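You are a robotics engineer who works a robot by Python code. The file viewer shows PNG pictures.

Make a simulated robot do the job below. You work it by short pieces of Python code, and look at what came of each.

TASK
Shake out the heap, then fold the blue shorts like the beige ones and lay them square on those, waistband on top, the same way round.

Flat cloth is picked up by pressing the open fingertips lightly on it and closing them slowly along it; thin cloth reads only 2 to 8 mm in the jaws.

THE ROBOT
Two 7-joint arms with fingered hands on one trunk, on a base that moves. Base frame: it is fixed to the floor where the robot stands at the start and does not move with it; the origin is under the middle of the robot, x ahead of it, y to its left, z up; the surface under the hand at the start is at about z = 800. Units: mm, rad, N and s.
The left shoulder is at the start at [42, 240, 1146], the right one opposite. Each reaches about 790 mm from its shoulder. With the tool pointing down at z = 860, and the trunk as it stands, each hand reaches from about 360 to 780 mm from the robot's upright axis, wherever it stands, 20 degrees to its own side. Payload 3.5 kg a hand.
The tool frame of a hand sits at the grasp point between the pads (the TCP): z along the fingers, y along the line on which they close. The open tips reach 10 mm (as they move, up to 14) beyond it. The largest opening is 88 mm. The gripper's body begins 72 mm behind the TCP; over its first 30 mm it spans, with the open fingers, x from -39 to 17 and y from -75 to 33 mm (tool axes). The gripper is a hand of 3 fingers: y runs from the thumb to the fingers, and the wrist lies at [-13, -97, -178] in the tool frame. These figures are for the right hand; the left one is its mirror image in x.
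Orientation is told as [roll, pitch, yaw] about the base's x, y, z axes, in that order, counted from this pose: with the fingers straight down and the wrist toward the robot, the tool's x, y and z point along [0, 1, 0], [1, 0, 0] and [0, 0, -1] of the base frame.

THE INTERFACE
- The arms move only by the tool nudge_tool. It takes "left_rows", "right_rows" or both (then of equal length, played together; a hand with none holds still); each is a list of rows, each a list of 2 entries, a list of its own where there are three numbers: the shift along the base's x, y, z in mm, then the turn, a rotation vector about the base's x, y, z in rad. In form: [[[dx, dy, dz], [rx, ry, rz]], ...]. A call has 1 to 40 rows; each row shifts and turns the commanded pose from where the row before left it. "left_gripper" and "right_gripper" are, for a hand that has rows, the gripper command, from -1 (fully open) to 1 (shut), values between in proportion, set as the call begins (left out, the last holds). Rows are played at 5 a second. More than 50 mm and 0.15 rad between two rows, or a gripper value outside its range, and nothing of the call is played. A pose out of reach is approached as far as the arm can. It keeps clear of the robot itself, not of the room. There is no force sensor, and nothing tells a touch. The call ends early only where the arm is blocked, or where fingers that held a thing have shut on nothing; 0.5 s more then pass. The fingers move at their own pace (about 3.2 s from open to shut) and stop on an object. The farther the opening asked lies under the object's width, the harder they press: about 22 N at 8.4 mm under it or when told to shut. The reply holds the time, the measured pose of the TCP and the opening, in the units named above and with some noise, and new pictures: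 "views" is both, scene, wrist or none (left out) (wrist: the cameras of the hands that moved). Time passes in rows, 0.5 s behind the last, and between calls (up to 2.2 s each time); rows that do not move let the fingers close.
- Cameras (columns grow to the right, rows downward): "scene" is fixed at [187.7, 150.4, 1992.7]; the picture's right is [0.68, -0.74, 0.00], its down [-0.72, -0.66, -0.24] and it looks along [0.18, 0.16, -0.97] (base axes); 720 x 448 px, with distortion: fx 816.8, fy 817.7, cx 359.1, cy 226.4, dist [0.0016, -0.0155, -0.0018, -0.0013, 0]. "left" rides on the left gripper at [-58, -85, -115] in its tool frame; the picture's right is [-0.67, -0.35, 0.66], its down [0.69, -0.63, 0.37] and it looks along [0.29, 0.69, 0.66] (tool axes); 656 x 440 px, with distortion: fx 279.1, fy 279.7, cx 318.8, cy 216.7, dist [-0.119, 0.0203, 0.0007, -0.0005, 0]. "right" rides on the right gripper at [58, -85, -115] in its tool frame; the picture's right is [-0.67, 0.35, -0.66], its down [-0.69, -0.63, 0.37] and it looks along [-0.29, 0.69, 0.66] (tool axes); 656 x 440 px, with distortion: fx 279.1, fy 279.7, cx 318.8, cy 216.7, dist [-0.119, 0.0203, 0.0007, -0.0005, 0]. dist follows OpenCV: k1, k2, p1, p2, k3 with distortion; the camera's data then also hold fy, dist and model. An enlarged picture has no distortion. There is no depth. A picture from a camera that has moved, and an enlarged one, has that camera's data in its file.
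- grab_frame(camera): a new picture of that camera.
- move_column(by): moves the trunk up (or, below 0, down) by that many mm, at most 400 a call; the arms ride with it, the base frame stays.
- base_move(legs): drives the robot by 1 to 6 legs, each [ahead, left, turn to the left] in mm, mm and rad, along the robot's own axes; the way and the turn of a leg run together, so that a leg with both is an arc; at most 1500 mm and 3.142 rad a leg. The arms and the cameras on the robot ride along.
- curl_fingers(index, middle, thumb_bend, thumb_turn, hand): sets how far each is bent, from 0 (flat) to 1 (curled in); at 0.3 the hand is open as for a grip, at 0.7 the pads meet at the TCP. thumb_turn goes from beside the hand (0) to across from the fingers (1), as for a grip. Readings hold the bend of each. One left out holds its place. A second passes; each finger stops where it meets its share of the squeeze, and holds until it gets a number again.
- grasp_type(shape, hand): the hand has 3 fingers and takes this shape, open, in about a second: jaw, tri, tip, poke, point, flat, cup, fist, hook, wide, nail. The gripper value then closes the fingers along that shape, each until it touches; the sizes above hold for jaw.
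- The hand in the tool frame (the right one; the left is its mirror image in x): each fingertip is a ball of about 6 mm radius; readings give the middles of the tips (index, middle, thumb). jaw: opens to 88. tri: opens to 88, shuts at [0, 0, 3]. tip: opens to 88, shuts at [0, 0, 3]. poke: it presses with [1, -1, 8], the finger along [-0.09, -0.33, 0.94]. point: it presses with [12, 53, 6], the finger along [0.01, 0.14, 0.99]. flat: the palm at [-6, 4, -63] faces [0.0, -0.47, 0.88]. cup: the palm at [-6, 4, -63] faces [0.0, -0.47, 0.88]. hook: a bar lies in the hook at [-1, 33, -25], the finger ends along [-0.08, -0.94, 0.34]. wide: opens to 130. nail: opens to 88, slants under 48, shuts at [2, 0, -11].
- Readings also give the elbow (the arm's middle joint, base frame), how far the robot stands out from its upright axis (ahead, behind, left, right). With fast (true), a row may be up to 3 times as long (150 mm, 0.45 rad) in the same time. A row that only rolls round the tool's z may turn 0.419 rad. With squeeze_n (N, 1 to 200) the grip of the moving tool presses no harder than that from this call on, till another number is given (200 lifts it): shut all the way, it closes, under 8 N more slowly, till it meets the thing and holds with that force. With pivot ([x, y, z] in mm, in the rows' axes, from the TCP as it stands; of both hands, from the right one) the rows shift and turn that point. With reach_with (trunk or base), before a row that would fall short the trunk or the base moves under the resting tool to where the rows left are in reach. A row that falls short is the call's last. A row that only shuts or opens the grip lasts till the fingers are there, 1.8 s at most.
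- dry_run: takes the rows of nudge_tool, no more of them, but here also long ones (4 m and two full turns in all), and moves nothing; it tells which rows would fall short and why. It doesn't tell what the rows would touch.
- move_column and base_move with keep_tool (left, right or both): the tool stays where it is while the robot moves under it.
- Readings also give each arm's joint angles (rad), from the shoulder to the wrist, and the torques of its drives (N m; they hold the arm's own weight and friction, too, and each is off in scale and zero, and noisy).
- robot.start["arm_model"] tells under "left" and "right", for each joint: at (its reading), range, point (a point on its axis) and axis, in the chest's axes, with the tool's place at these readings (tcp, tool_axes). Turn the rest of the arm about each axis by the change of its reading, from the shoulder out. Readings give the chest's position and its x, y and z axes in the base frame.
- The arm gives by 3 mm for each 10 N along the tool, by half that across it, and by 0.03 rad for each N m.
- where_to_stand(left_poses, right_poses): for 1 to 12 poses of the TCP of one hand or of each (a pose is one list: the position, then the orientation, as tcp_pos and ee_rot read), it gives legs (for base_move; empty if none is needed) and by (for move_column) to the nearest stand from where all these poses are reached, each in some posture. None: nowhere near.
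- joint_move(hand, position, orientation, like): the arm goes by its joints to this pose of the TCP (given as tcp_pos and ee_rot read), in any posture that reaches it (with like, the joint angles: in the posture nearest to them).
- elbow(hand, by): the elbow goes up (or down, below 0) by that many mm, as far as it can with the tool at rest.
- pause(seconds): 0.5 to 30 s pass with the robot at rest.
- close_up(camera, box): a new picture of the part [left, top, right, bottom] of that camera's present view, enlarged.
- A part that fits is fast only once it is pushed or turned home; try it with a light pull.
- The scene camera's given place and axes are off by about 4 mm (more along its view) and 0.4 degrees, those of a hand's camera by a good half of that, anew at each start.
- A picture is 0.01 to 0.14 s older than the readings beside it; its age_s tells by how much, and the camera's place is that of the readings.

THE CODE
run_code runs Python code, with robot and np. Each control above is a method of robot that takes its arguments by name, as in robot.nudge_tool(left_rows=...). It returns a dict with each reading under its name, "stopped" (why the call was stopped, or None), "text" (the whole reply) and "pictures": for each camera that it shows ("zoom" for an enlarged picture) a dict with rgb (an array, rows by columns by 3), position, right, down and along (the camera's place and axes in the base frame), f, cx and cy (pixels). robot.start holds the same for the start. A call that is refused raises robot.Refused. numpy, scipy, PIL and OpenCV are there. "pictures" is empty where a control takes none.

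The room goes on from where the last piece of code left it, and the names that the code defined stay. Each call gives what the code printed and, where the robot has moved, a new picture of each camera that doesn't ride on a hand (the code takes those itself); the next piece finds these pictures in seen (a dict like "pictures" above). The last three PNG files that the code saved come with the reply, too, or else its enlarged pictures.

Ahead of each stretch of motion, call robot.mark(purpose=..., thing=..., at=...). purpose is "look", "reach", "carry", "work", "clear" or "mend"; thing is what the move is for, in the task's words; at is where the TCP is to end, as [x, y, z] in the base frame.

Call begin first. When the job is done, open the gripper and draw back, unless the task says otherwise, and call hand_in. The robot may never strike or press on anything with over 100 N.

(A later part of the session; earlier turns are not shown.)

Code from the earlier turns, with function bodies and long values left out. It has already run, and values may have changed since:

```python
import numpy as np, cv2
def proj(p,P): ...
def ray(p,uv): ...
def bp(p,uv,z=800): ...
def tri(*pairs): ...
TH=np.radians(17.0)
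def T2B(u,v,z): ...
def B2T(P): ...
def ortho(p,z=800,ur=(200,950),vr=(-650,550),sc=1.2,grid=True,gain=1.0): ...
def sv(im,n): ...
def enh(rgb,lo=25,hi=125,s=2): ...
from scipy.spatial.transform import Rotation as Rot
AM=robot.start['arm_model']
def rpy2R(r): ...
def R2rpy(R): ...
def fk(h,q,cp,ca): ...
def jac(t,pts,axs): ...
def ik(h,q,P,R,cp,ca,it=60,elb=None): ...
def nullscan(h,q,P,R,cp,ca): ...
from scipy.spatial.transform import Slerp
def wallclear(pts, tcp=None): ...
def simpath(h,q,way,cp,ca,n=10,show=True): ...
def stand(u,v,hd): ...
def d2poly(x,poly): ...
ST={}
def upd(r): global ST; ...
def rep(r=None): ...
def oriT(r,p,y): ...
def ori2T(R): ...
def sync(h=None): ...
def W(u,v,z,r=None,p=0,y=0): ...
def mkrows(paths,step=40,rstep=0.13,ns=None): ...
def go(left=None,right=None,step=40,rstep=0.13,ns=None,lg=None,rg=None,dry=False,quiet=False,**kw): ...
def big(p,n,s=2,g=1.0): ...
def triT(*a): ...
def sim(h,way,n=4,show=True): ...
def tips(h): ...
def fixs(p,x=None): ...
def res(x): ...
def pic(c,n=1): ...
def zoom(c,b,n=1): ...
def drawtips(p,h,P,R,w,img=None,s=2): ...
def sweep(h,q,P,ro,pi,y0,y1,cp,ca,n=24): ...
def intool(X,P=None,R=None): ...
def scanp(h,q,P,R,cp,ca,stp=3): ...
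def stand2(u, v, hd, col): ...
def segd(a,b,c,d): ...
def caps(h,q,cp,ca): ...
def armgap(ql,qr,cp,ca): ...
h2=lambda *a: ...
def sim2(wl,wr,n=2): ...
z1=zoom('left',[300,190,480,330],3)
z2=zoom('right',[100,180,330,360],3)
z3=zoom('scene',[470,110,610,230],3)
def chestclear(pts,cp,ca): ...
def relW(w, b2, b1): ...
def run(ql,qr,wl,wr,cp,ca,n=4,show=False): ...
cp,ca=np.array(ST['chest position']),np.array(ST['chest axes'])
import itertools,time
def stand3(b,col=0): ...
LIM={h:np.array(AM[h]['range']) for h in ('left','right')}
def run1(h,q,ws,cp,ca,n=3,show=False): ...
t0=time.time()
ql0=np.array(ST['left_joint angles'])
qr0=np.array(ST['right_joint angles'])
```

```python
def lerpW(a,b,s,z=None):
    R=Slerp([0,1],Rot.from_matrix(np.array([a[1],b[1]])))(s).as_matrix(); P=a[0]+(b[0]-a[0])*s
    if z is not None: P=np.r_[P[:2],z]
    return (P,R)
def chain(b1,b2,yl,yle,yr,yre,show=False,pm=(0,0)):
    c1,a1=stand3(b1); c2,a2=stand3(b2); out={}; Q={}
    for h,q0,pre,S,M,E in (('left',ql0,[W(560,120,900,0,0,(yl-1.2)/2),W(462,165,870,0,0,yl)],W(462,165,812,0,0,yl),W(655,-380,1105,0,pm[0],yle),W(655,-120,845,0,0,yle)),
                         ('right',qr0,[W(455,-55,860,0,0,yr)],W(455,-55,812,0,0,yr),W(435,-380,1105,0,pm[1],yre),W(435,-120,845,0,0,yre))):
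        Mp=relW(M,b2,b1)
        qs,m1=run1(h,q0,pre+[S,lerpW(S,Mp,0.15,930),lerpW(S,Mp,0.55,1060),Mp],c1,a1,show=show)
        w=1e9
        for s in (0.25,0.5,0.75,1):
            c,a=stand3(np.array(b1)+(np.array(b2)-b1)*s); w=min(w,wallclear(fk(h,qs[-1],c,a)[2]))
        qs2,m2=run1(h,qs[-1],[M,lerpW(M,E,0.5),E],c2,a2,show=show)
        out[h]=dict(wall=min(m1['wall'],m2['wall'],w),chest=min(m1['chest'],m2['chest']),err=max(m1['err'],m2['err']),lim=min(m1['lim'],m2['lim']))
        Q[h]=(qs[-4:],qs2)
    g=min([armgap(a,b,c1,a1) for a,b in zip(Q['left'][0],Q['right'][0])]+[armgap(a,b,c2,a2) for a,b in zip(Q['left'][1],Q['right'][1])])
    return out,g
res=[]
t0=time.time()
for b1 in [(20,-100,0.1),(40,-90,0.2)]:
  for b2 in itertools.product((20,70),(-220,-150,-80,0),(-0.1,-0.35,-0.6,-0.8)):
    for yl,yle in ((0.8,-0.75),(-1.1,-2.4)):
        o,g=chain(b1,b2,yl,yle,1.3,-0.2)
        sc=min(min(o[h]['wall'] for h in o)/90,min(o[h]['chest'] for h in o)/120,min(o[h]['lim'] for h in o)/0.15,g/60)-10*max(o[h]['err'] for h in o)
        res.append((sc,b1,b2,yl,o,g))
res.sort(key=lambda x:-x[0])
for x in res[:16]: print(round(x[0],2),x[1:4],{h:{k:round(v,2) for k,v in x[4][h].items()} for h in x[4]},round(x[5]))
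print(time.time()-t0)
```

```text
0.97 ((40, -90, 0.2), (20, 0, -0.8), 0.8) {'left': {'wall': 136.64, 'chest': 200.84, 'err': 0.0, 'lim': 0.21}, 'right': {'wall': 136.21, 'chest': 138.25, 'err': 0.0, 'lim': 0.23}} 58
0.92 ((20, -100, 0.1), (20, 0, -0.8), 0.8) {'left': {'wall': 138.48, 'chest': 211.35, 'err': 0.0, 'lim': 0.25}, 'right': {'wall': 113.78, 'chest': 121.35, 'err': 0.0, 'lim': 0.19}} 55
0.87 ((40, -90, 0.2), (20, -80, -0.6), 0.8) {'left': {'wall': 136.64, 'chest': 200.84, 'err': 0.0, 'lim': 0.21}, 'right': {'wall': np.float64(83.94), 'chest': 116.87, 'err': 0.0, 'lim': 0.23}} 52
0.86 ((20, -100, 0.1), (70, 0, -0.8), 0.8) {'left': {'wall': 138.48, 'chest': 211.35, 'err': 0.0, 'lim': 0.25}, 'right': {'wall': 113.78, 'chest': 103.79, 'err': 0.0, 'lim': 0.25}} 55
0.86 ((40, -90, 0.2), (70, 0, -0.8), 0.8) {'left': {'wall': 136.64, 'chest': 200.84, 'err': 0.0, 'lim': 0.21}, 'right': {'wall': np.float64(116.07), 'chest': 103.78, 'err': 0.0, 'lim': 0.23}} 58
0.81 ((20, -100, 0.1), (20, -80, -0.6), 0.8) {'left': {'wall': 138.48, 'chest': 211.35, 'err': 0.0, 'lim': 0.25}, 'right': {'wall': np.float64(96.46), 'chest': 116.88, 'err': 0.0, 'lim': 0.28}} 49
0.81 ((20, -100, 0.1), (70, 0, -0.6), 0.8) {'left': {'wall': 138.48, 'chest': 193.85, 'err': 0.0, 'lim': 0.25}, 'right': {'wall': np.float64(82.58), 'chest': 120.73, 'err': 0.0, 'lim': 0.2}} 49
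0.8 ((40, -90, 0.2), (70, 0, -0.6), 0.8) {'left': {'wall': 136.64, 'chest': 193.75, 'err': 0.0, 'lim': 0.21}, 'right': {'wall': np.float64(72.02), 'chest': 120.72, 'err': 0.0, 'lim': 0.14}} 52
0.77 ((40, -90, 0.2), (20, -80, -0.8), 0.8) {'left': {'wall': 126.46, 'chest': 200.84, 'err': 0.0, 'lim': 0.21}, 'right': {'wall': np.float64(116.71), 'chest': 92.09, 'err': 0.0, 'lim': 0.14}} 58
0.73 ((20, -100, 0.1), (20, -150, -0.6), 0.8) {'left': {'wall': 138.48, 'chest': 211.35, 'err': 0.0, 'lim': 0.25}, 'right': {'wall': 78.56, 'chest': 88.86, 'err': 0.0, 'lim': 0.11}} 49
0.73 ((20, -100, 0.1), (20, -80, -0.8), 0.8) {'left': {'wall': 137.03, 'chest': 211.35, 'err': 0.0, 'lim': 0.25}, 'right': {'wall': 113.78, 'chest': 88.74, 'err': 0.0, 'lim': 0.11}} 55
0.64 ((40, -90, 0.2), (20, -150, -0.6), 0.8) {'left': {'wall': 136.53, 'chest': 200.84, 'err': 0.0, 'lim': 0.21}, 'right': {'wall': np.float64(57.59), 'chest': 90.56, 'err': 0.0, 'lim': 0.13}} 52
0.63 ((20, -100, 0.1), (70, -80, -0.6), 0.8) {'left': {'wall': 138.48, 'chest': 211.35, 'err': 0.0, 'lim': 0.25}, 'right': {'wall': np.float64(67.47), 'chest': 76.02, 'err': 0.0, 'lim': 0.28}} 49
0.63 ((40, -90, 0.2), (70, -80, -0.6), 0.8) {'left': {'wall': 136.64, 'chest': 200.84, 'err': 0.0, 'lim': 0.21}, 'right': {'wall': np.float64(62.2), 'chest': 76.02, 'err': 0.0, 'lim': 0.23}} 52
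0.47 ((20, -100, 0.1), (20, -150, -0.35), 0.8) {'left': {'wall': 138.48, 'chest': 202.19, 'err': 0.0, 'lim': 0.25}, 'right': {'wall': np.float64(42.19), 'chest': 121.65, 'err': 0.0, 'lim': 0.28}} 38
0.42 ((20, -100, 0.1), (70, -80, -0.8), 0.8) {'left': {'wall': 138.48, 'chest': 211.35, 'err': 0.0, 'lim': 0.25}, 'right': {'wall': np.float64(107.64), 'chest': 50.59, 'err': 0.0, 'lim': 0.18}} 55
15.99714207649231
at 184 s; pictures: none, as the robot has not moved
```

```python
def chain(b1,b2,yl,yle,yr,yre,show=False,pm=(0,0),pl_=0.08):
    c1,a1=stand3(b1); c2,a2=stand3(b2); out={}; Q={}
    for h,q0,pre,S,M,E in (('left',ql0,[W(560,120,900,0,0,(yl-1.2)/2),W(470,165,870,0,pl_,yl),W(468,165,814,0,pl_,yl)],W(455,142,812,0,pl_,yl),W(635,-380,1105,0,pm[0],yle),W(635,-120,845,0,0,yle)),
                         ('right',qr0,[W(450,-55,860,0,0,yr),W(450,-55,812,0,-0.08,yr)],W(455,-30,812,0,-0.08,yr),W(460,-380,1105,0,pm[1],yre),W(460,-120,845,0,0,yre))):
        Mp=relW(M,b2,b1)
        qs,m1=run1(h,q0,pre+[S,lerpW(S,Mp,0.15,930),lerpW(S,Mp,0.55,1060),Mp],c1,a1,show=show)
        w=1e9
        for s in (0.25,0.5,0.75,1):
            c,a=stand3(np.array(b1)+(np.array(b2)-b1)*s); w=min(w,wallclear(fk(h,qs[-1],c,a)[2]))
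        qs2,m2=run1(h,qs[-1],[M,lerpW(M,E,0.5),E],c2,a2,show=show)
        out[h]=dict(wall=float(min(m1['wall'],m2['wall'],w)),chest=min(m1['chest'],m2['chest']),err=max(m1['err'],m2['err']),lim=min(m1['lim'],m2['lim']))
        Q[h]=(qs[-4:],qs2)
    gs=[armgap(a,b,c1,a1) for a,b in zip(Q['left'][0],Q['right'][0])]+[armgap(a,b,c2,a2) for a,b in zip(Q['left'][1],Q['right'][1])]
    if show: print('gaps',np.round(gs))
    return out,min(gs)
print(ST['left_fingertips'],ST['right_fingertips'])
res=[]
for b1 in itertools.product((0,40),(-150,-100,-50),(0.2,0.4)):
  for yl,yle in ((0.8,-0.75),(1.0,-0.6),(1.2,-0.5)):
    for yr,yre in ((1.3,-0.2),(1.5,0.1)):
        b2=(20,0,-0.8)
        o,g=chain(b1,b2,yl,yle,yr,yre)
        sc=min(min(o[h]['wall'] for h in o)/90,min(o[h]['chest'] for h in o)/120,min(o[h]['lim'] for h in o)/0.15)-10*max(o[h]['err'] for h in o)
        res.append((sc,b1,yl,yr,o,g))
res.sort(key=lambda x:-x[0])
for x in res[:25]: print(round(x[0],2),x[1:4],{h:{k:round(v,2) for k,v in x[4][h].items()} for h in x[4]},round(x[5]))
```

```text
[[-5.0, 30.1, 3.7], [8.5, 30.2, 3.2], [0.4, -30.4, 3.0]] [[5.0, 29.8, 3.8], [-8.5, 29.5, 2.2], [0.2, -30.8, 2.6]]
1.13 ((40, -100, 0.2), 0.8, 1.3) {'left': {'wall': 141.26, 'chest': 204.42, 'err': 0.0, 'lim': 0.35}, 'right': {'wall': 126.66, 'chest': 144.25, 'err': 0.0, 'lim': 0.17}} 28
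1.06 ((0, -150, 0.2), 0.8, 1.3) {'left': {'wall': 188.87, 'chest': 242.24, 'err': 0.0, 'lim': 0.6}, 'right': {'wall': 100.23, 'chest': 127.14, 'err': 0.0, 'lim': 0.2}} 28
1.06 ((0, -150, 0.2), 1.0, 1.3) {'left': {'wall': 194.6, 'chest': 237.43, 'err': 0.0, 'lim': 0.36}, 'right': {'wall': 100.23, 'chest': 127.14, 'err': 0.0, 'lim': 0.2}} 25
1.0 ((40, -50, 0.2), 0.8, 1.3) {'left': {'wall': 122.93, 'chest': 195.81, 'err': 0.0, 'lim': 0.15}, 'right': {'wall': 150.39, 'chest': 137.49, 'err': 0.0, 'lim': 0.17}} 28
0.99 ((0, -100, 0.2), 0.8, 1.3) {'left': {'wall': 160.5, 'chest': 229.48, 'err': 0.0, 'lim': 0.49}, 'right': {'wall': 140.21, 'chest': 118.74, 'err': 0.0, 'lim': 0.2}} 28
0.99 ((0, -100, 0.2), 1.0, 1.3) {'left': {'wall': 167.65, 'chest': 232.79, 'err': 0.0, 'lim': 0.19}, 'right': {'wall': 140.21, 'chest': 118.74, 'err': 0.0, 'lim': 0.2}} 25
0.97 ((40, -150, 0.2), 0.8, 1.3) {'left': {'wall': 167.71, 'chest': 219.5, 'err': 0.0, 'lim': 0.45}, 'right': {'wall': 87.53, 'chest': 148.75, 'err': 0.0, 'lim': 0.19}} 28
0.97 ((40, -150, 0.2), 1.0, 1.3) {'left': {'wall': 173.76, 'chest': 223.19, 'err': 0.0, 'lim': 0.23}, 'right': {'wall': 87.53, 'chest': 148.75, 'err': 0.0, 'lim': 0.19}} 25
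0.93 ((0, -150, 0.4), 0.8, 1.3) {'left': {'wall': 207.83, 'chest': 232.18, 'err': 0.0, 'lim': 0.64}, 'right': {'wall': 145.29, 'chest': 144.13, 'err': 0.0, 'lim': 0.14}} 29
0.93 ((0, -150, 0.4), 1.0, 1.3) {'left': {'wall': 217.62, 'chest': 226.1, 'err': 0.0, 'lim': 0.48}, 'right': {'wall': 145.29, 'chest': 144.13, 'err': 0.0, 'lim': 0.14}} 25
0.93 ((0, -150, 0.4), 1.2, 1.3) {'left': {'wall': 221.62, 'chest': 218.14, 'err': 0.0, 'lim': 0.26}, 'right': {'wall': 145.29, 'chest': 144.13, 'err': 0.0, 'lim': 0.14}} 24
0.88 ((0, -50, 0.2), 0.8, 1.3) {'left': {'wall': 140.2, 'chest': 218.45, 'err': 0.0, 'lim': 0.33}, 'right': {'wall': 164.14, 'chest': 105.54, 'err': 0.0, 'lim': 0.19}} 28
0.8 ((0, -100, 0.4), 0.8, 1.3) {'left': {'wall': 165.87, 'chest': 215.09, 'err': 0.0, 'lim': 0.55}, 'right': {'wall': 153.16, 'chest': 141.12, 'err': 0.0, 'lim': 0.12}} 29
0.8 ((0, -100, 0.4), 1.0, 1.3) {'left': {'wall': 177.63, 'chest': 207.97, 'err': 0.0, 'lim': 0.35}, 'right': {'wall': 153.16, 'chest': 141.12, 'err': 0.0, 'lim': 0.12}} 25
0.73 ((0, -50, 0.4), 0.8, 1.3) {'left': {'wall': 118.75, 'chest': 197.34, 'err': 0.0, 'lim': 0.44}, 'right': {'wall': 155.53, 'chest': 135.75, 'err': 0.0, 'lim': 0.11}} 29
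0.73 ((0, -50, 0.4), 1.0, 1.3) {'left': {'wall': 131.97, 'chest': 188.03, 'err': 0.0, 'lim': 0.21}, 'right': {'wall': 155.53, 'chest': 135.75, 'err': 0.0, 'lim': 0.11}} 25
0.47 ((0, -100, 0.4), 1.2, 1.3) {'left': {'wall': 189.1, 'chest': 198.17, 'err': 0.0, 'lim': 0.07}, 'right': {'wall': 153.16, 'chest': 141.12, 'err': 0.0, 'lim': 0.12}} 24
0.4 ((0, -150, 0.2), 1.2, 1.3) {'left': {'wall': 199.9, 'chest': 232.65, 'err': 0.0, 'lim': 0.06}, 'right': {'wall': 100.23, 'chest': 127.14, 'err': 0.0, 'lim': 0.2}} 24
0.13 ((40, -100, 0.2), 1.0, 1.3) {'left': {'wall': 148.76, 'chest': 211.14, 'err': 0.0, 'lim': 0.02}, 'right': {'wall': 126.66, 'chest': 144.25, 'err': 0.0, 'lim': 0.17}} 25
0.07 ((0, -50, 0.2), 1.0, 1.3) {'left': {'wall': 148.38, 'chest': 220.89, 'err': 0.0, 'lim': 0.01}, 'right': {'wall': 164.14, 'chest': 105.54, 'err': 0.0, 'lim': 0.19}} 25
0.0 ((40, -150, 0.4), 0.8, 1.3) {'left': {'wall': 189.06, 'chest': 224.42, 'err': 0.0, 'lim': 0.6}, 'right': {'wall': 132.39, 'chest': 156.39, 'err': 0.0, 'lim': 0.0}} 29
0.0 ((40, -150, 0.4), 1.0, 1.3) {'left': {'wall': 198.34, 'chest': 225.0, 'err': 0.0, 'lim': 0.41}, 'right': {'wall': 132.39, 'chest': 156.39, 'err': 0.0, 'lim': 0.0}} 25
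0.0 ((40, -150, 0.4), 1.2, 1.3) {'left': {'wall': 207.64, 'chest': 224.51, 'err': 0.0, 'lim': 0.09}, 'right': {'wall': 132.39, 'chest': 156.39, 'err': 0.0, 'lim': 0.0}} 24
-0.1 ((40, -100, 0.4), 0.8, 1.3) {'left': {'wall': 153.54, 'chest': 209.8, 'err': 0.0, 'lim': 0.47}, 'right': {'wall': 141.92, 'chest': 156.38, 'err': 0.01, 'lim': 0.0}} 29
-0.1 ((40, -100, 0.4), 1.0, 1.3) {'left': {'wall': 168.37, 'chest': 209.52, 'err': 0.0, 'lim': 0.22}, 'right': {'wall': 141.92, 'chest': 156.38, 'err': 0.01, 'lim': 0.0}} 25
at 184 s; pictures: none, as the robot has not moved
```

```python
def chain(b1,b2,yl,yle,yr,yre,show=False,pm=(0,0),pl_=0.12,pe=(0.15,-0.1)):
    c1,a1=stand3(b1); c2,a2=stand3(b2); out={}; Q={}
    for h,q0,pre,S,M,E in (('left',ql0,[W(520,150,890,0,0.15,(yl-0.9)/2),W(462,175,860,0,pl_,yl),W(462,175,814,0,pl_,yl)],W(451,155,812,0,pl_,yl),W(644,-380,1105,0,pm[0],yle),W(644,-120,845,0,pe[0],yle)),
                         ('right',qr0,[W(455,-60,860,0,-0.12,yr),W(455,-60,814,0,-0.12,yr)],W(461,-38,812,0,-0.12,yr),W(450,-380,1105,0,pm[1],yre),W(450,-120,845,0,pe[1],yre))):
        Mp=relW(M,b2,b1)
        qs,m1=run1(h,q0,pre+[S,lerpW(S,Mp,0.15,930),lerpW(S,Mp,0.55,1060),Mp],c1,a1,show=show)
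        w=1e9
        for s in (0.25,0.5,0.75,1):
            c,a=stand3(np.array(b1)+(np.array(b2)-b1)*s); w=min(w,wallclear(fk(h,qs[-1],c,a)[2]))
        qs2,m2=run1(h,qs[-1],[M,lerpW(M,E,0.5),E],c2,a2,show=show)
        out[h]=dict(wall=float(min(m1['wall'],m2['wall'],w)),chest=min(m1['chest'],m2['chest']),err=max(m1['err'],m2['err']),lim=min(m1['lim'],m2['lim']))
        Q[h]=(qs[-4:],qs2)
    gs=[armgap(a,b,c1,a1) for a,b in zip(Q['left'][0],Q['right'][0])]+[armgap(a,b,c2,a2) for a,b in zip(Q['left'][1],Q['right'][1])]
    if show: print('gaps',np.round(gs))
    return out,min(gs)
print(chain((15,-135,0.3),(20,0,-0.8),1.05,-0.55,1.3,-0.2,show=True,pm=(0.1,-0.1)))
for b2 in [(20,-40,-0.7),(20,-70,-0.6),(0,-60,-0.7),(0,-30,-0.8),(30,-20,-0.7)]:
    print(b2,chain((15,-135,0.3),b2,1.05,-0.55,1.3,-0.2,pm=(0.1,-0.1)))
```

```text
left [520. 150. 890.] elb [ 216.  322. 1061.] wall 180 ch 275 e 0.0 [ 1.16  0.79 -0.95  1.65  1.38 -1.57  1.28]
   left [462. 175. 860.] elb [ 214.  323. 1059.] wall 180 ch 257 e 0.0 [ 1.17  0.8  -1.11  1.81  1.53 -2.18  2.67]
   left [462. 175. 814.] elb [ 208.  315. 1032.] wall 189 ch 257 e 0.0 [ 1.09  0.75 -1.13  1.74  1.37 -2.07  2.6 ]
   left [451. 155. 812.] elb [ 212.  309. 1028.] wall 194 ch 246 e 0.0 [ 1.09  0.72 -1.15  1.78  1.4  -2.13  2.69]
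   left [479. 169. 930.] elb [ 229.  322. 1097.] wall 178 ch 259 e 0.0 [ 1.3   0.82 -1.05  1.81  1.7  -2.28  2.63]
   left [ 553.  207. 1060.] elb [ 257.  300. 1151.] wall 198 ch 263 e 0.0 [ 1.5   0.77 -0.84  1.44  1.73 -2.26  2.07]
   left [ 637.  249. 1105.] elb [ 295.  236. 1189.] wall 251 ch 224 e 0.0 [ 1.68  0.56 -0.7   0.75  1.42 -1.88  1.24]
   left [ 644. -380. 1105.] elb [ 477.  -82. 1189.] wall 217 ch 224 e 0.0 [ 1.68  0.56 -0.7   0.75  1.42 -1.88  1.24]
   left [ 644. -250.  975.] elb [ 533.   70. 1083.] wall 345 ch 299 e 0.0 [ 1.13  0.93 -0.63  1.52  1.48 -1.89  1.46]
   left [ 644. -120.  845.] elb [ 508.  202. 1038.] wall 296 ch 330 e 0.0 [ 0.61  1.15 -0.52  1.77  1.28 -1.5   1.31]
   right [455. -60. 860.] elb [ 446. -437. 1147.] wall 123 ch 222 e 0.0 [ 1.47  1.02 -1.66  2.09 -2.57  0.6  -2.44]
   right [455. -60. 814.] elb [ 444. -432. 1110.] wall 128 ch 228 e 0.0 [ 1.34  0.96 -1.65  2.   -2.68  0.57 -2.42]
   right [461. -38. 812.] elb [ 449. -411. 1106.] wall 149 ch 236 e 0.0 [ 1.37  0.89 -1.65  1.93 -2.65  0.57 -2.42]
   right [474. -21. 930.] elb [ 453. -405. 1196.] wall 155 ch 227 e 0.0 [ 1.68  0.98 -1.64  2.04 -2.34  0.67 -2.47]
   right [ 509.   25. 1060.] elb [ 440. -366. 1273.] wall 194 ch 225 e 0.0 [ 1.98  0.91 -1.58  1.84 -1.96  0.87 -2.61]
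   right [ 549.   76. 1105.] elb [ 432. -303. 1292.] wall 226 ch 213 e 0.0 [ 2.08  0.72 -1.58  1.51 -1.89  1.01 -2.63]
   right [ 450. -380. 1105.] elb [  60. -448. 1292.] wall 149 ch 213 e 0.0 [ 2.08  0.72 -1.58  1.51 -1.89  1.01 -2.63]
   right [ 450. -250.  975.] elb [ 128. -406. 1251.] wall 195 ch 183 e 0.0 [ 2.02  0.43 -1.7   1.7  -2.38  1.02 -1.97]
   right [ 450. -120.  845.] elb [ 195. -312. 1160.] wall 256 ch 136 e 0.0 [ 1.87 -0.04 -1.8   1.5  -2.69  1.15 -1.67]
gaps [60. 56. 53. 56. 56. 60. 63.]
({'left': {'wall': 177.33, 'chest': 224.2, 'err': 0.0, 'lim': 0.31}, 'right': {'wall': 113.6, 'chest': 136.0, 'err': 0.0, 'lim': 0.17}}, np.float64(52.56317516383788))
(20, -40, -0.7) ({'left': {'wall': 177.33, 'chest': 221.35, 'err': 0.0, 'lim': 0.31}, 'right': {'wall': 92.57877114359675, 'chest': 123.83, 'err': 0.0, 'lim': 0.13}}, np.float64(50.36303383785919))
(20, -70, -0.6) ({'left': {'wall': 177.33, 'chest': 211.62, 'err': 0.0, 'lim': 0.31}, 'right': {'wall': 64.68265270821634, 'chest': 120.47, 'err': 0.0, 'lim': 0.1}}, np.float64(47.820069299207006))
(0, -60, -0.7) ({'left': {'wall': 177.33, 'chest': 228.87, 'err': 0.0, 'lim': 0.31}, 'right': {'wall': 96.04540055316608, 'chest': 129.31, 'err': 0.0, 'lim': 0.18}}, np.float64(50.36303387718138))
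(0, -30, -0.8) ({'left': {'wall': 173.68, 'chest': 239.66, 'err': 0.0, 'lim': 0.31}, 'right': {'wall': 113.6, 'chest': 133.21, 'err': 0.0, 'lim': 0.18}}, np.float64(52.563175627479765))
(30, -20, -0.7) ({'left': {'wall': 177.33, 'chest': 210.09, 'err': 0.0, 'lim': 0.31}, 'right': {'wall': 94.79753488674572, 'chest': 129.02, 'err': 0.0, 'lim': 0.09}}, np.float64(50.363033344662114))
at 184 s; pictures: none, as the robot has not moved
```

```python
def basenow():
    x,y,h=ST['robot x, y, heading']; u,v,_=B2T([x,y,0]); return (u,v,h-TH)
def leg_to(b):
    u,v,h=basenow(); th=b[2]-h; d=np.array([b[0]-u,b[1]-v]); a=h+th/2
    k=1 if abs(th)<1e-6 else (th/2)/np.sin(th/2)
    return [float(k*(np.cos(a)*d[0]+np.sin(a)*d[1])),float(k*(-np.sin(a)*d[0]+np.cos(a)*d[1])),float(th)]
lg_=leg_to((15,-135,0.3)); print(lg_)
robot.mark(purpose='reach',thing='blue shorts',at=T2B(462,175,814).round().tolist())
r=robot.base_move(legs=[lg_]); rep(r); sync(); print(basenow())
p=pic('scene',3); sv(ortho(p,812,ur=(200,800),vr=(-300,400),sc=1.8),'a.png')
```

```text
[-78.1702073387281, -95.49028742740724, 0.29570597283903605]
left tcp [579.1  76.5 904.3] rot [ 0.049  0.25  -0.607] w 49.0 elb [ 285.  232. 1074.] clr 269 q [ 1.35  0.46 -0.87  1.1   1.74 -1.59  0.04]
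right tcp [ 316.6 -107.1  891. ] rot [ 0.199 -0.152  2.035] w 48.6 elb [ 435. -422. 1245.] clr 135 q [ 1.9   1.05 -2.18  2.35 -2.12  0.03 -2.61]
t 185.7 base [  21. -140.] 0.587 chest [  33. -132. 1146.]
(np.float64(20.624120482445946), np.float64(-140.15397123993867), np.float64(0.2902940271609639))
at 186 s; pictures: scene, a.png
```

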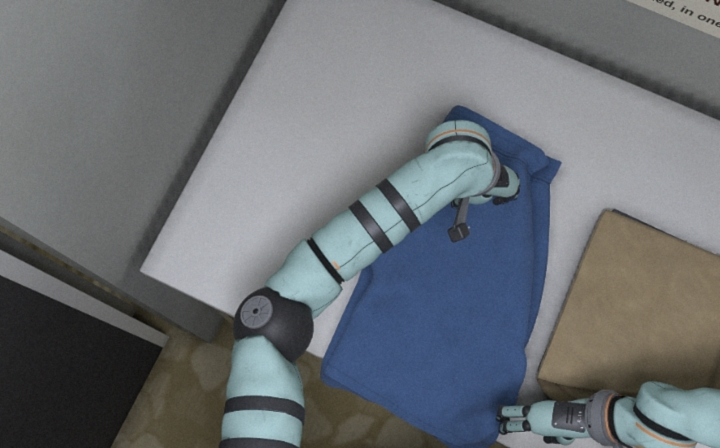

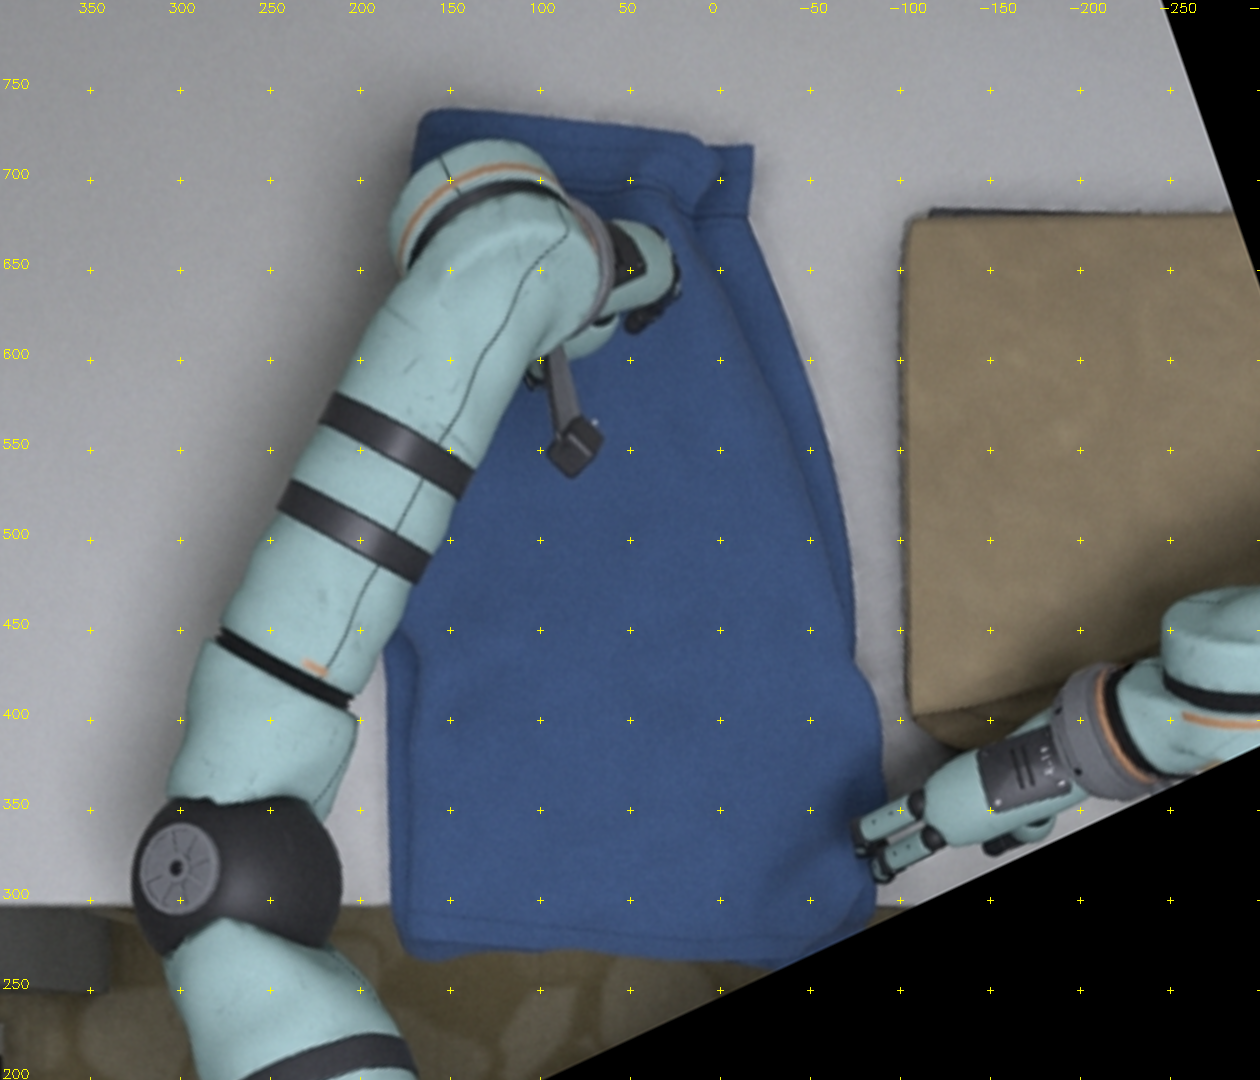

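```python
wl2=[W(510,145,890,0,0.18,0.1),W(462,175,852,0,0.12,1.05)]
wr2=[W(400,-72,885,0.1,-0.13,1.5),W(457,-58,852,0,-0.12,1.32)]
sim2(wl2,wr2,4)
d=go(left=wl2,right=wr2,step=35,rstep=0.14,dry=True)
if 'every row' in d['text']:
    r=go(left=wl2,right=wr2,step=35,rstep=0.14)
    p=pic('scene',2); sv(ortho(p,812,ur=(200,800),vr=(-300,400),sc=1.8),'a.png')
    pl=pic('left',2); pr=pic('right',2); big(pl,'b.png',s=1.5); big(pr,'c.png',s=1.5,g=1.3)
    print(np.round([B2T(t) for t in tips('left')],1)); print(np.round([B2T(t) for t in tips('right')],1))
```

```text
[ 216.  323. 1065.] [ 443. -434. 1201.] wall 180 124 gap 113 d 243 [ 1.2  0.8 -1.   1.7  1.4 -1.6  1.3] [ 1.7  1.1 -1.9  2.2 -2.3  0.3 -2.5]
[ 214.  322. 1060.] [ 448. -429. 1150.] wall 177 125 gap 94 d 233 [ 1.2  0.8 -1.1  1.8  1.5 -2.1  2.7] [ 1.5  1.  -1.7  2.  -2.6  0.5 -2.4]
15 rows: every row is in reach
left tcp [462.3 177.  851.4] rot [0.    0.119 1.347] w 49.0 elb [ 212.  325. 1059.] clr 179 q [ 1.17  0.81 -1.13  1.81  1.51 -2.15  2.67]
right tcp [456.9 -55.7 850.9] rot [ 0.    -0.119  1.62 ] w 48.6 elb [ 445. -428. 1153.] clr 131 q [ 1.51  0.99 -1.72  2.05 -2.57  0.54 -2.4 ]
t 189.8 base [  21. -140.] 0.587 chest [  33. -131. 1146.]
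["left joints allow a turn about the tool's z of: [3.665, -0.175]", "right joints allow a turn about the tool's z of: [0.349, -2.443]"]
[[481.3 200.  844.2]
 [469.7 206.9 844.6]
 [446.8 150.7 852. ]]
[[459.4 -25.4 850.7]
 [472.4 -29.1 852.2]
 [449.3 -85.  844.7]]
at 190 s; pictures: scene, a.png, b.png, c.png
```

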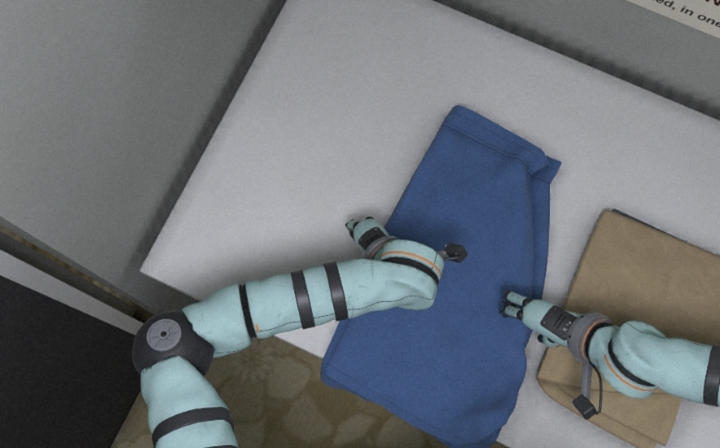

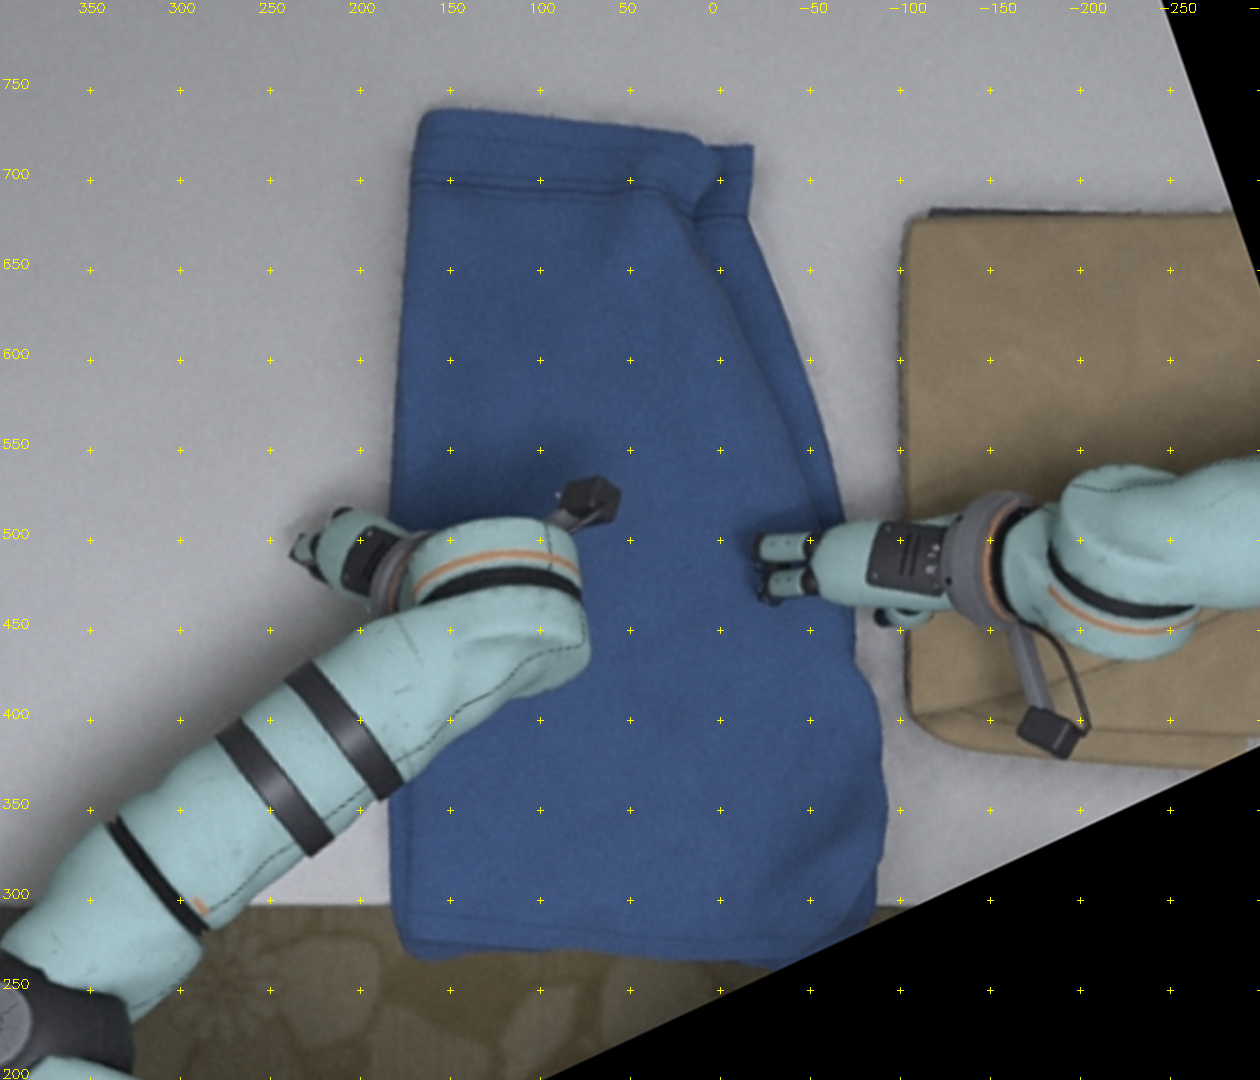

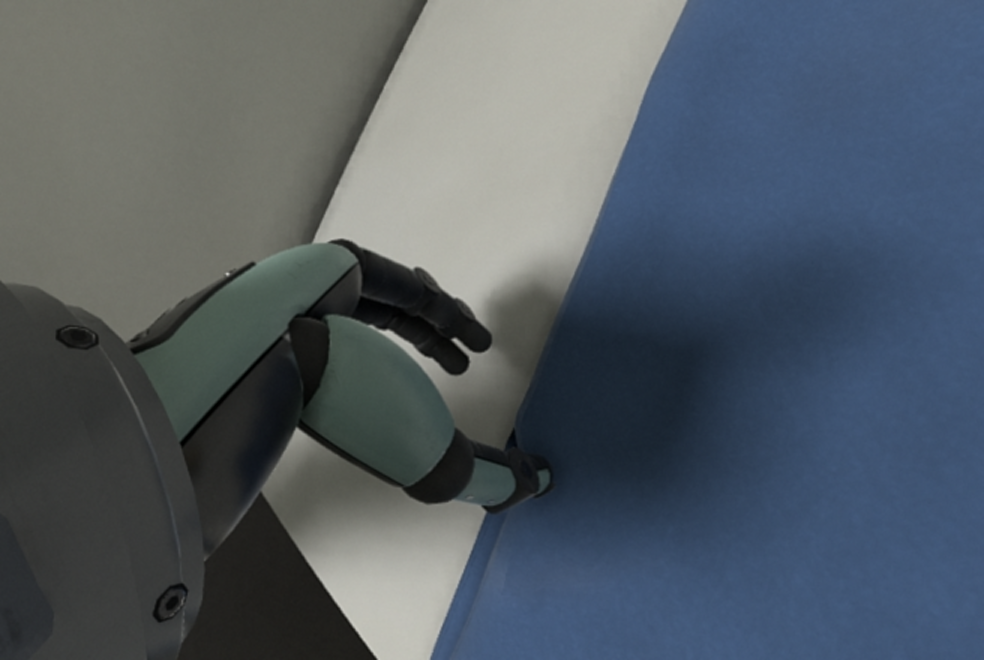

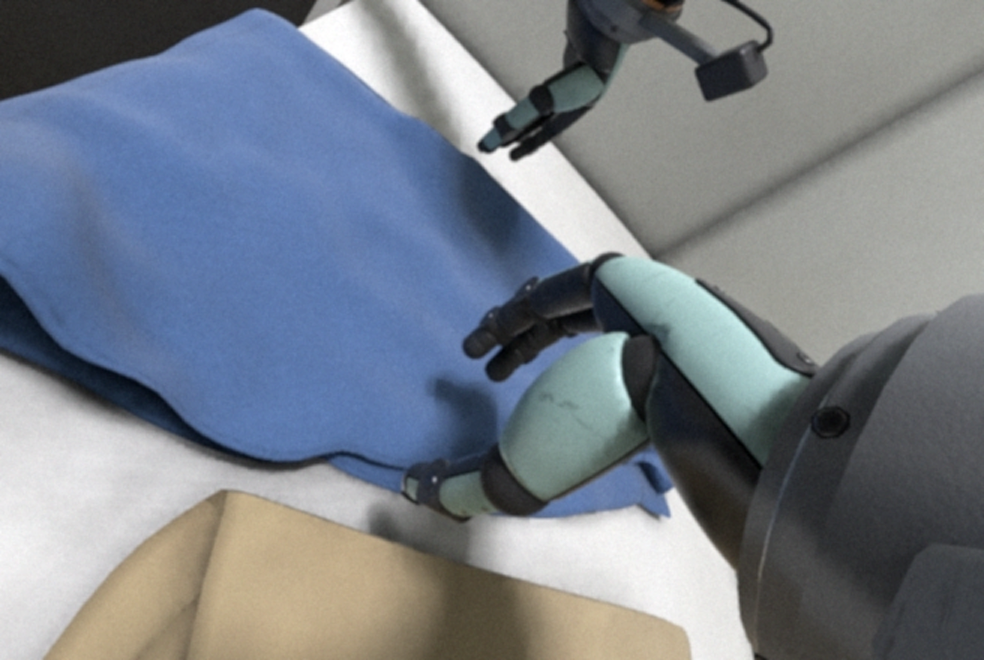

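```python
def om(p,z,ur,vr,h,sc=5,gain=1.3):
    im=ortho(p,z,ur=ur,vr=vr,sc=sc,gain=gain)
    for t in tips(h):
        u,v,_=B2T(t); cv2.circle(im,(int((vr[1]-v)*sc),int((ur[1]-u)*sc)),int(6*sc),(255,0,0),1)
    return im
a=om(pl,810,(380,540),(110,240),'left'); b=om(pr,805,(380,540),(-130,0),'right')
sv(np.hstack([a,b]),'a.png')
z2=zoom('right',[180,250,380,390],3); sv(enh(z2['rgb'],10,170,2),'b.png')
```

```text
at 190 s; pictures: a.png, b.png
```

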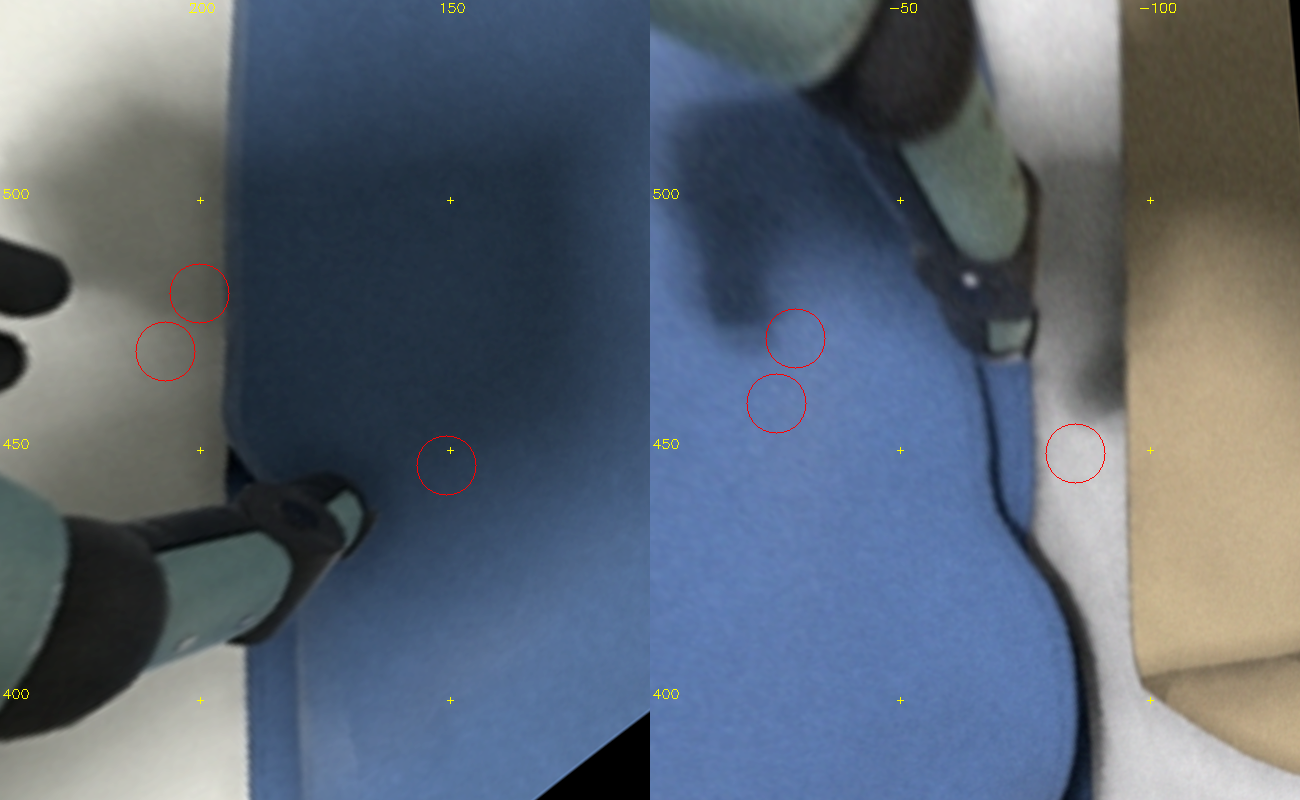

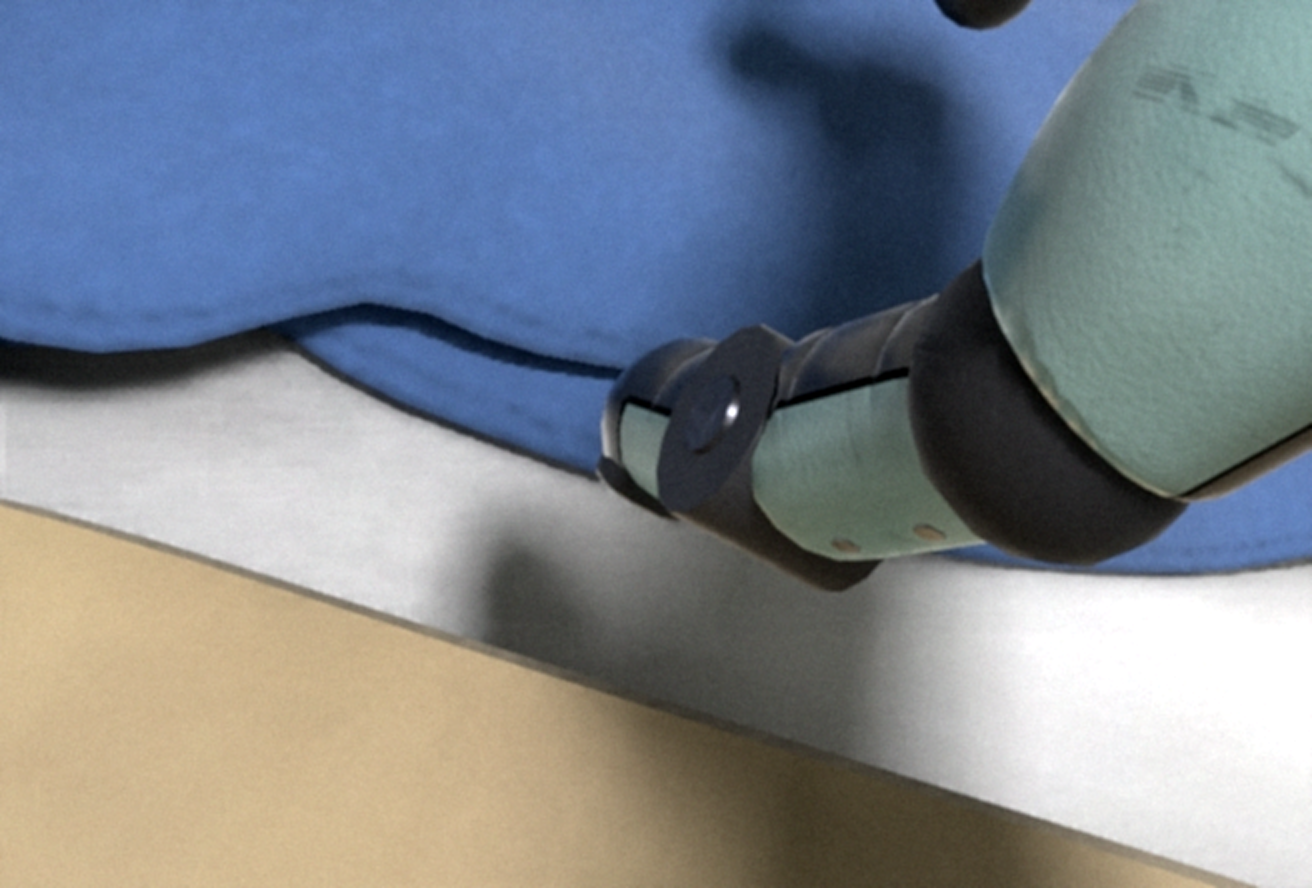

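```python
r=go(left=[W(462,176,826),W(462,176,815)],right=[W(458,-59,826),W(458,-59,814.3)],ns=[2,2])
print(np.round([B2T(t) for t in tips('left')],1)); print(np.round([B2T(t) for t in tips('right')],1))
print(ST['left_fingertips'],ST['right_fingertips'])
z1=zoom('left',[240,150,460,380],2); sv(enh(z1['rgb'],5,130,1.5),'a.png')
z2=zoom('right',[200,180,420,390],2); sv(enh(z2['rgb'],10,150,1.5),'b.png')
```

```text
left tcp [462.4 177.9 815. ] rot [0.    0.119 1.347] w 49.0 elb [ 208.  319. 1038.] clr 186 q [ 1.11  0.77 -1.15  1.76  1.39 -2.07  2.62]
right tcp [457.3 -56.1 814. ] rot [ 0.    -0.119  1.62 ] w 48.3 elb [ 444. -425. 1121.] clr 134 q [ 1.4   0.95 -1.71  1.98 -2.66  0.52 -2.39]
t 190.9 base [  21. -140.] 0.587 chest [  33. -130. 1146.]
["left joints allow a turn about the tool's z of: [5.76, -0.349]", "right joints allow a turn about the tool's z of: [0.175, -2.443]"]
[[481.4 200.9 807.8]
 [469.8 207.8 808.2]
 [446.9 151.6 815.6]]
[[459.8 -25.8 813.8]
 [472.7 -29.6 815.3]
 [449.8 -86.  807.3]]
[[-5.0, 30.1, 3.7], [8.5, 30.2, 3.2], [0.4, -30.4, 3.0]] [[5.0, 29.8, 3.8], [-8.5, 29.5, 2.2], [-0.1, -31.3, 3.0]]
at 191 s; pictures: scene, a.png, b.png
```

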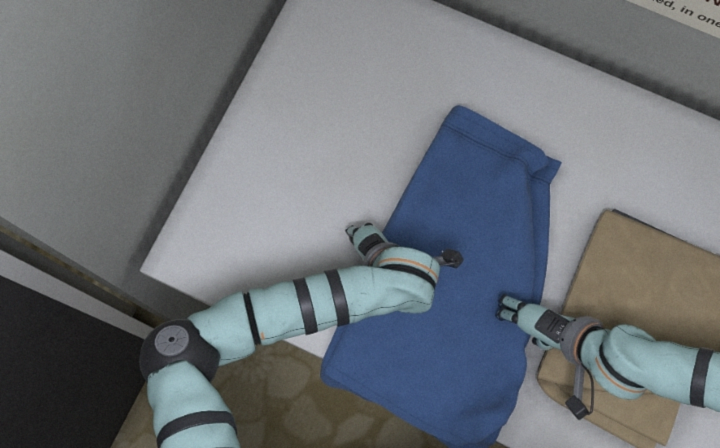

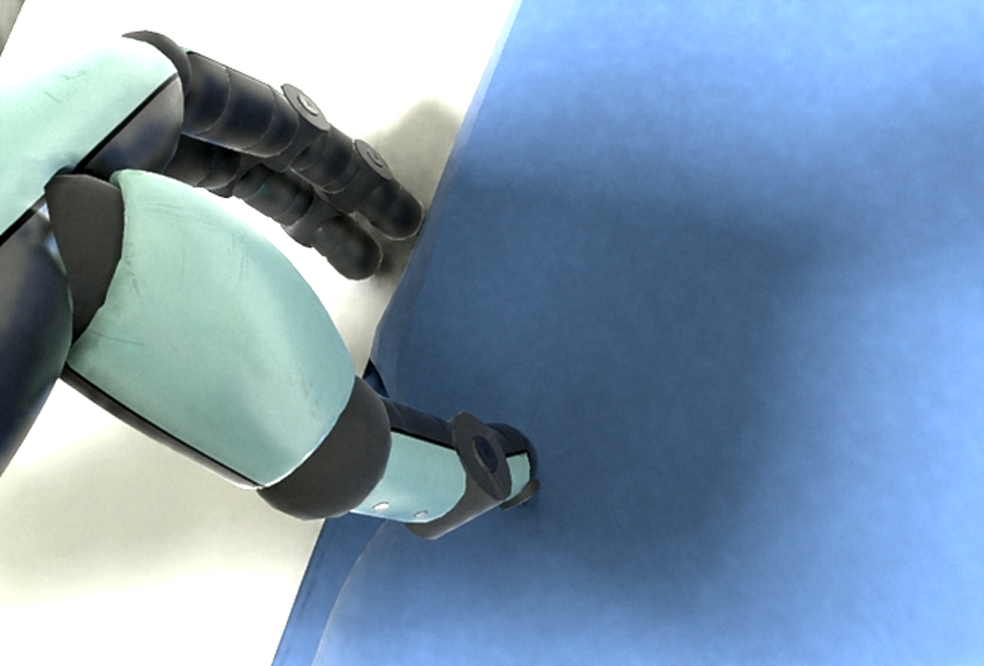

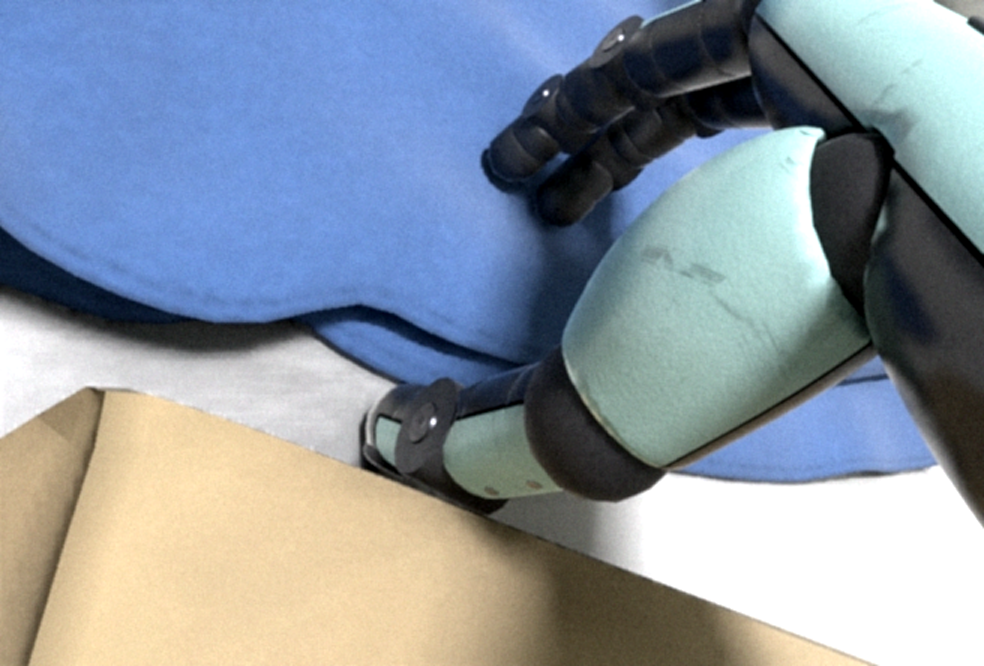

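```python
r=go(left=[W(461,174,813.3),W(450.5,156,810.3),W(450.5,156,810.3)],right=[W(458.5,-57,813.3),W(463.5,-37,810.5),W(463.5,-37,810.5)],ns=[1,8,2],lg=1,rg=1)
print(np.round([B2T(t) for t in tips('left')],1)); print(np.round([B2T(t) for t in tips('right')],1))
print(ST['left_fingertips'],ST['right_fingertips'])
z1=zoom('left',[240,150,460,380],2); sv(enh(z1['rgb'],5,130,1.5),'a.png')
z2=zoom('right',[200,180,420,390],2); sv(enh(z2['rgb'],10,150,1.5),'b.png')
p=pic('scene',2); sv(ortho(p,812,ur=(200,800),vr=(-300,400),sc=1.8),'c.png')
```

```text
left tcp [450.3 158.  812.2] rot [-0.002  0.119  1.347] w 2.7 elb [ 211.  313. 1034.] clr 192 q [ 1.11  0.75 -1.17  1.8   1.41 -2.12  2.7 ]
right tcp [462.7 -34.5 813.3] rot [-0.002 -0.12   1.621] w 0.0 elb [ 450. -403. 1119.] clr 155 q [ 1.43  0.87 -1.71  1.91 -2.62  0.51 -2.39]
t 193.7 base [  21. -140.] 0.587 chest [  31. -131. 1146.]
["left joints allow a turn about the tool's z of: [5.76, -0.175]", "right joints allow a turn about the tool's z of: [0.175, -2.443]"]
[[456.4 159.5 808.6]
 [445.2 164.2 808.8]
 [447.  148.9 811.1]]
[[457.9 -33.8 811.6]
 [471.8 -34.8 811.8]
 [459.6 -48.6 808.8]]
[[-4.5, 4.8, 3.1], [7.5, 3.3, 3.0], [-1.7, -9.3, 2.2]] [[4.9, -0.7, 1.6], [-8.9, 1.7, 1.7], [-0.4, -14.9, 2.7]]
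at 194 s; pictures: scene, a.png, b.png, c.png
```

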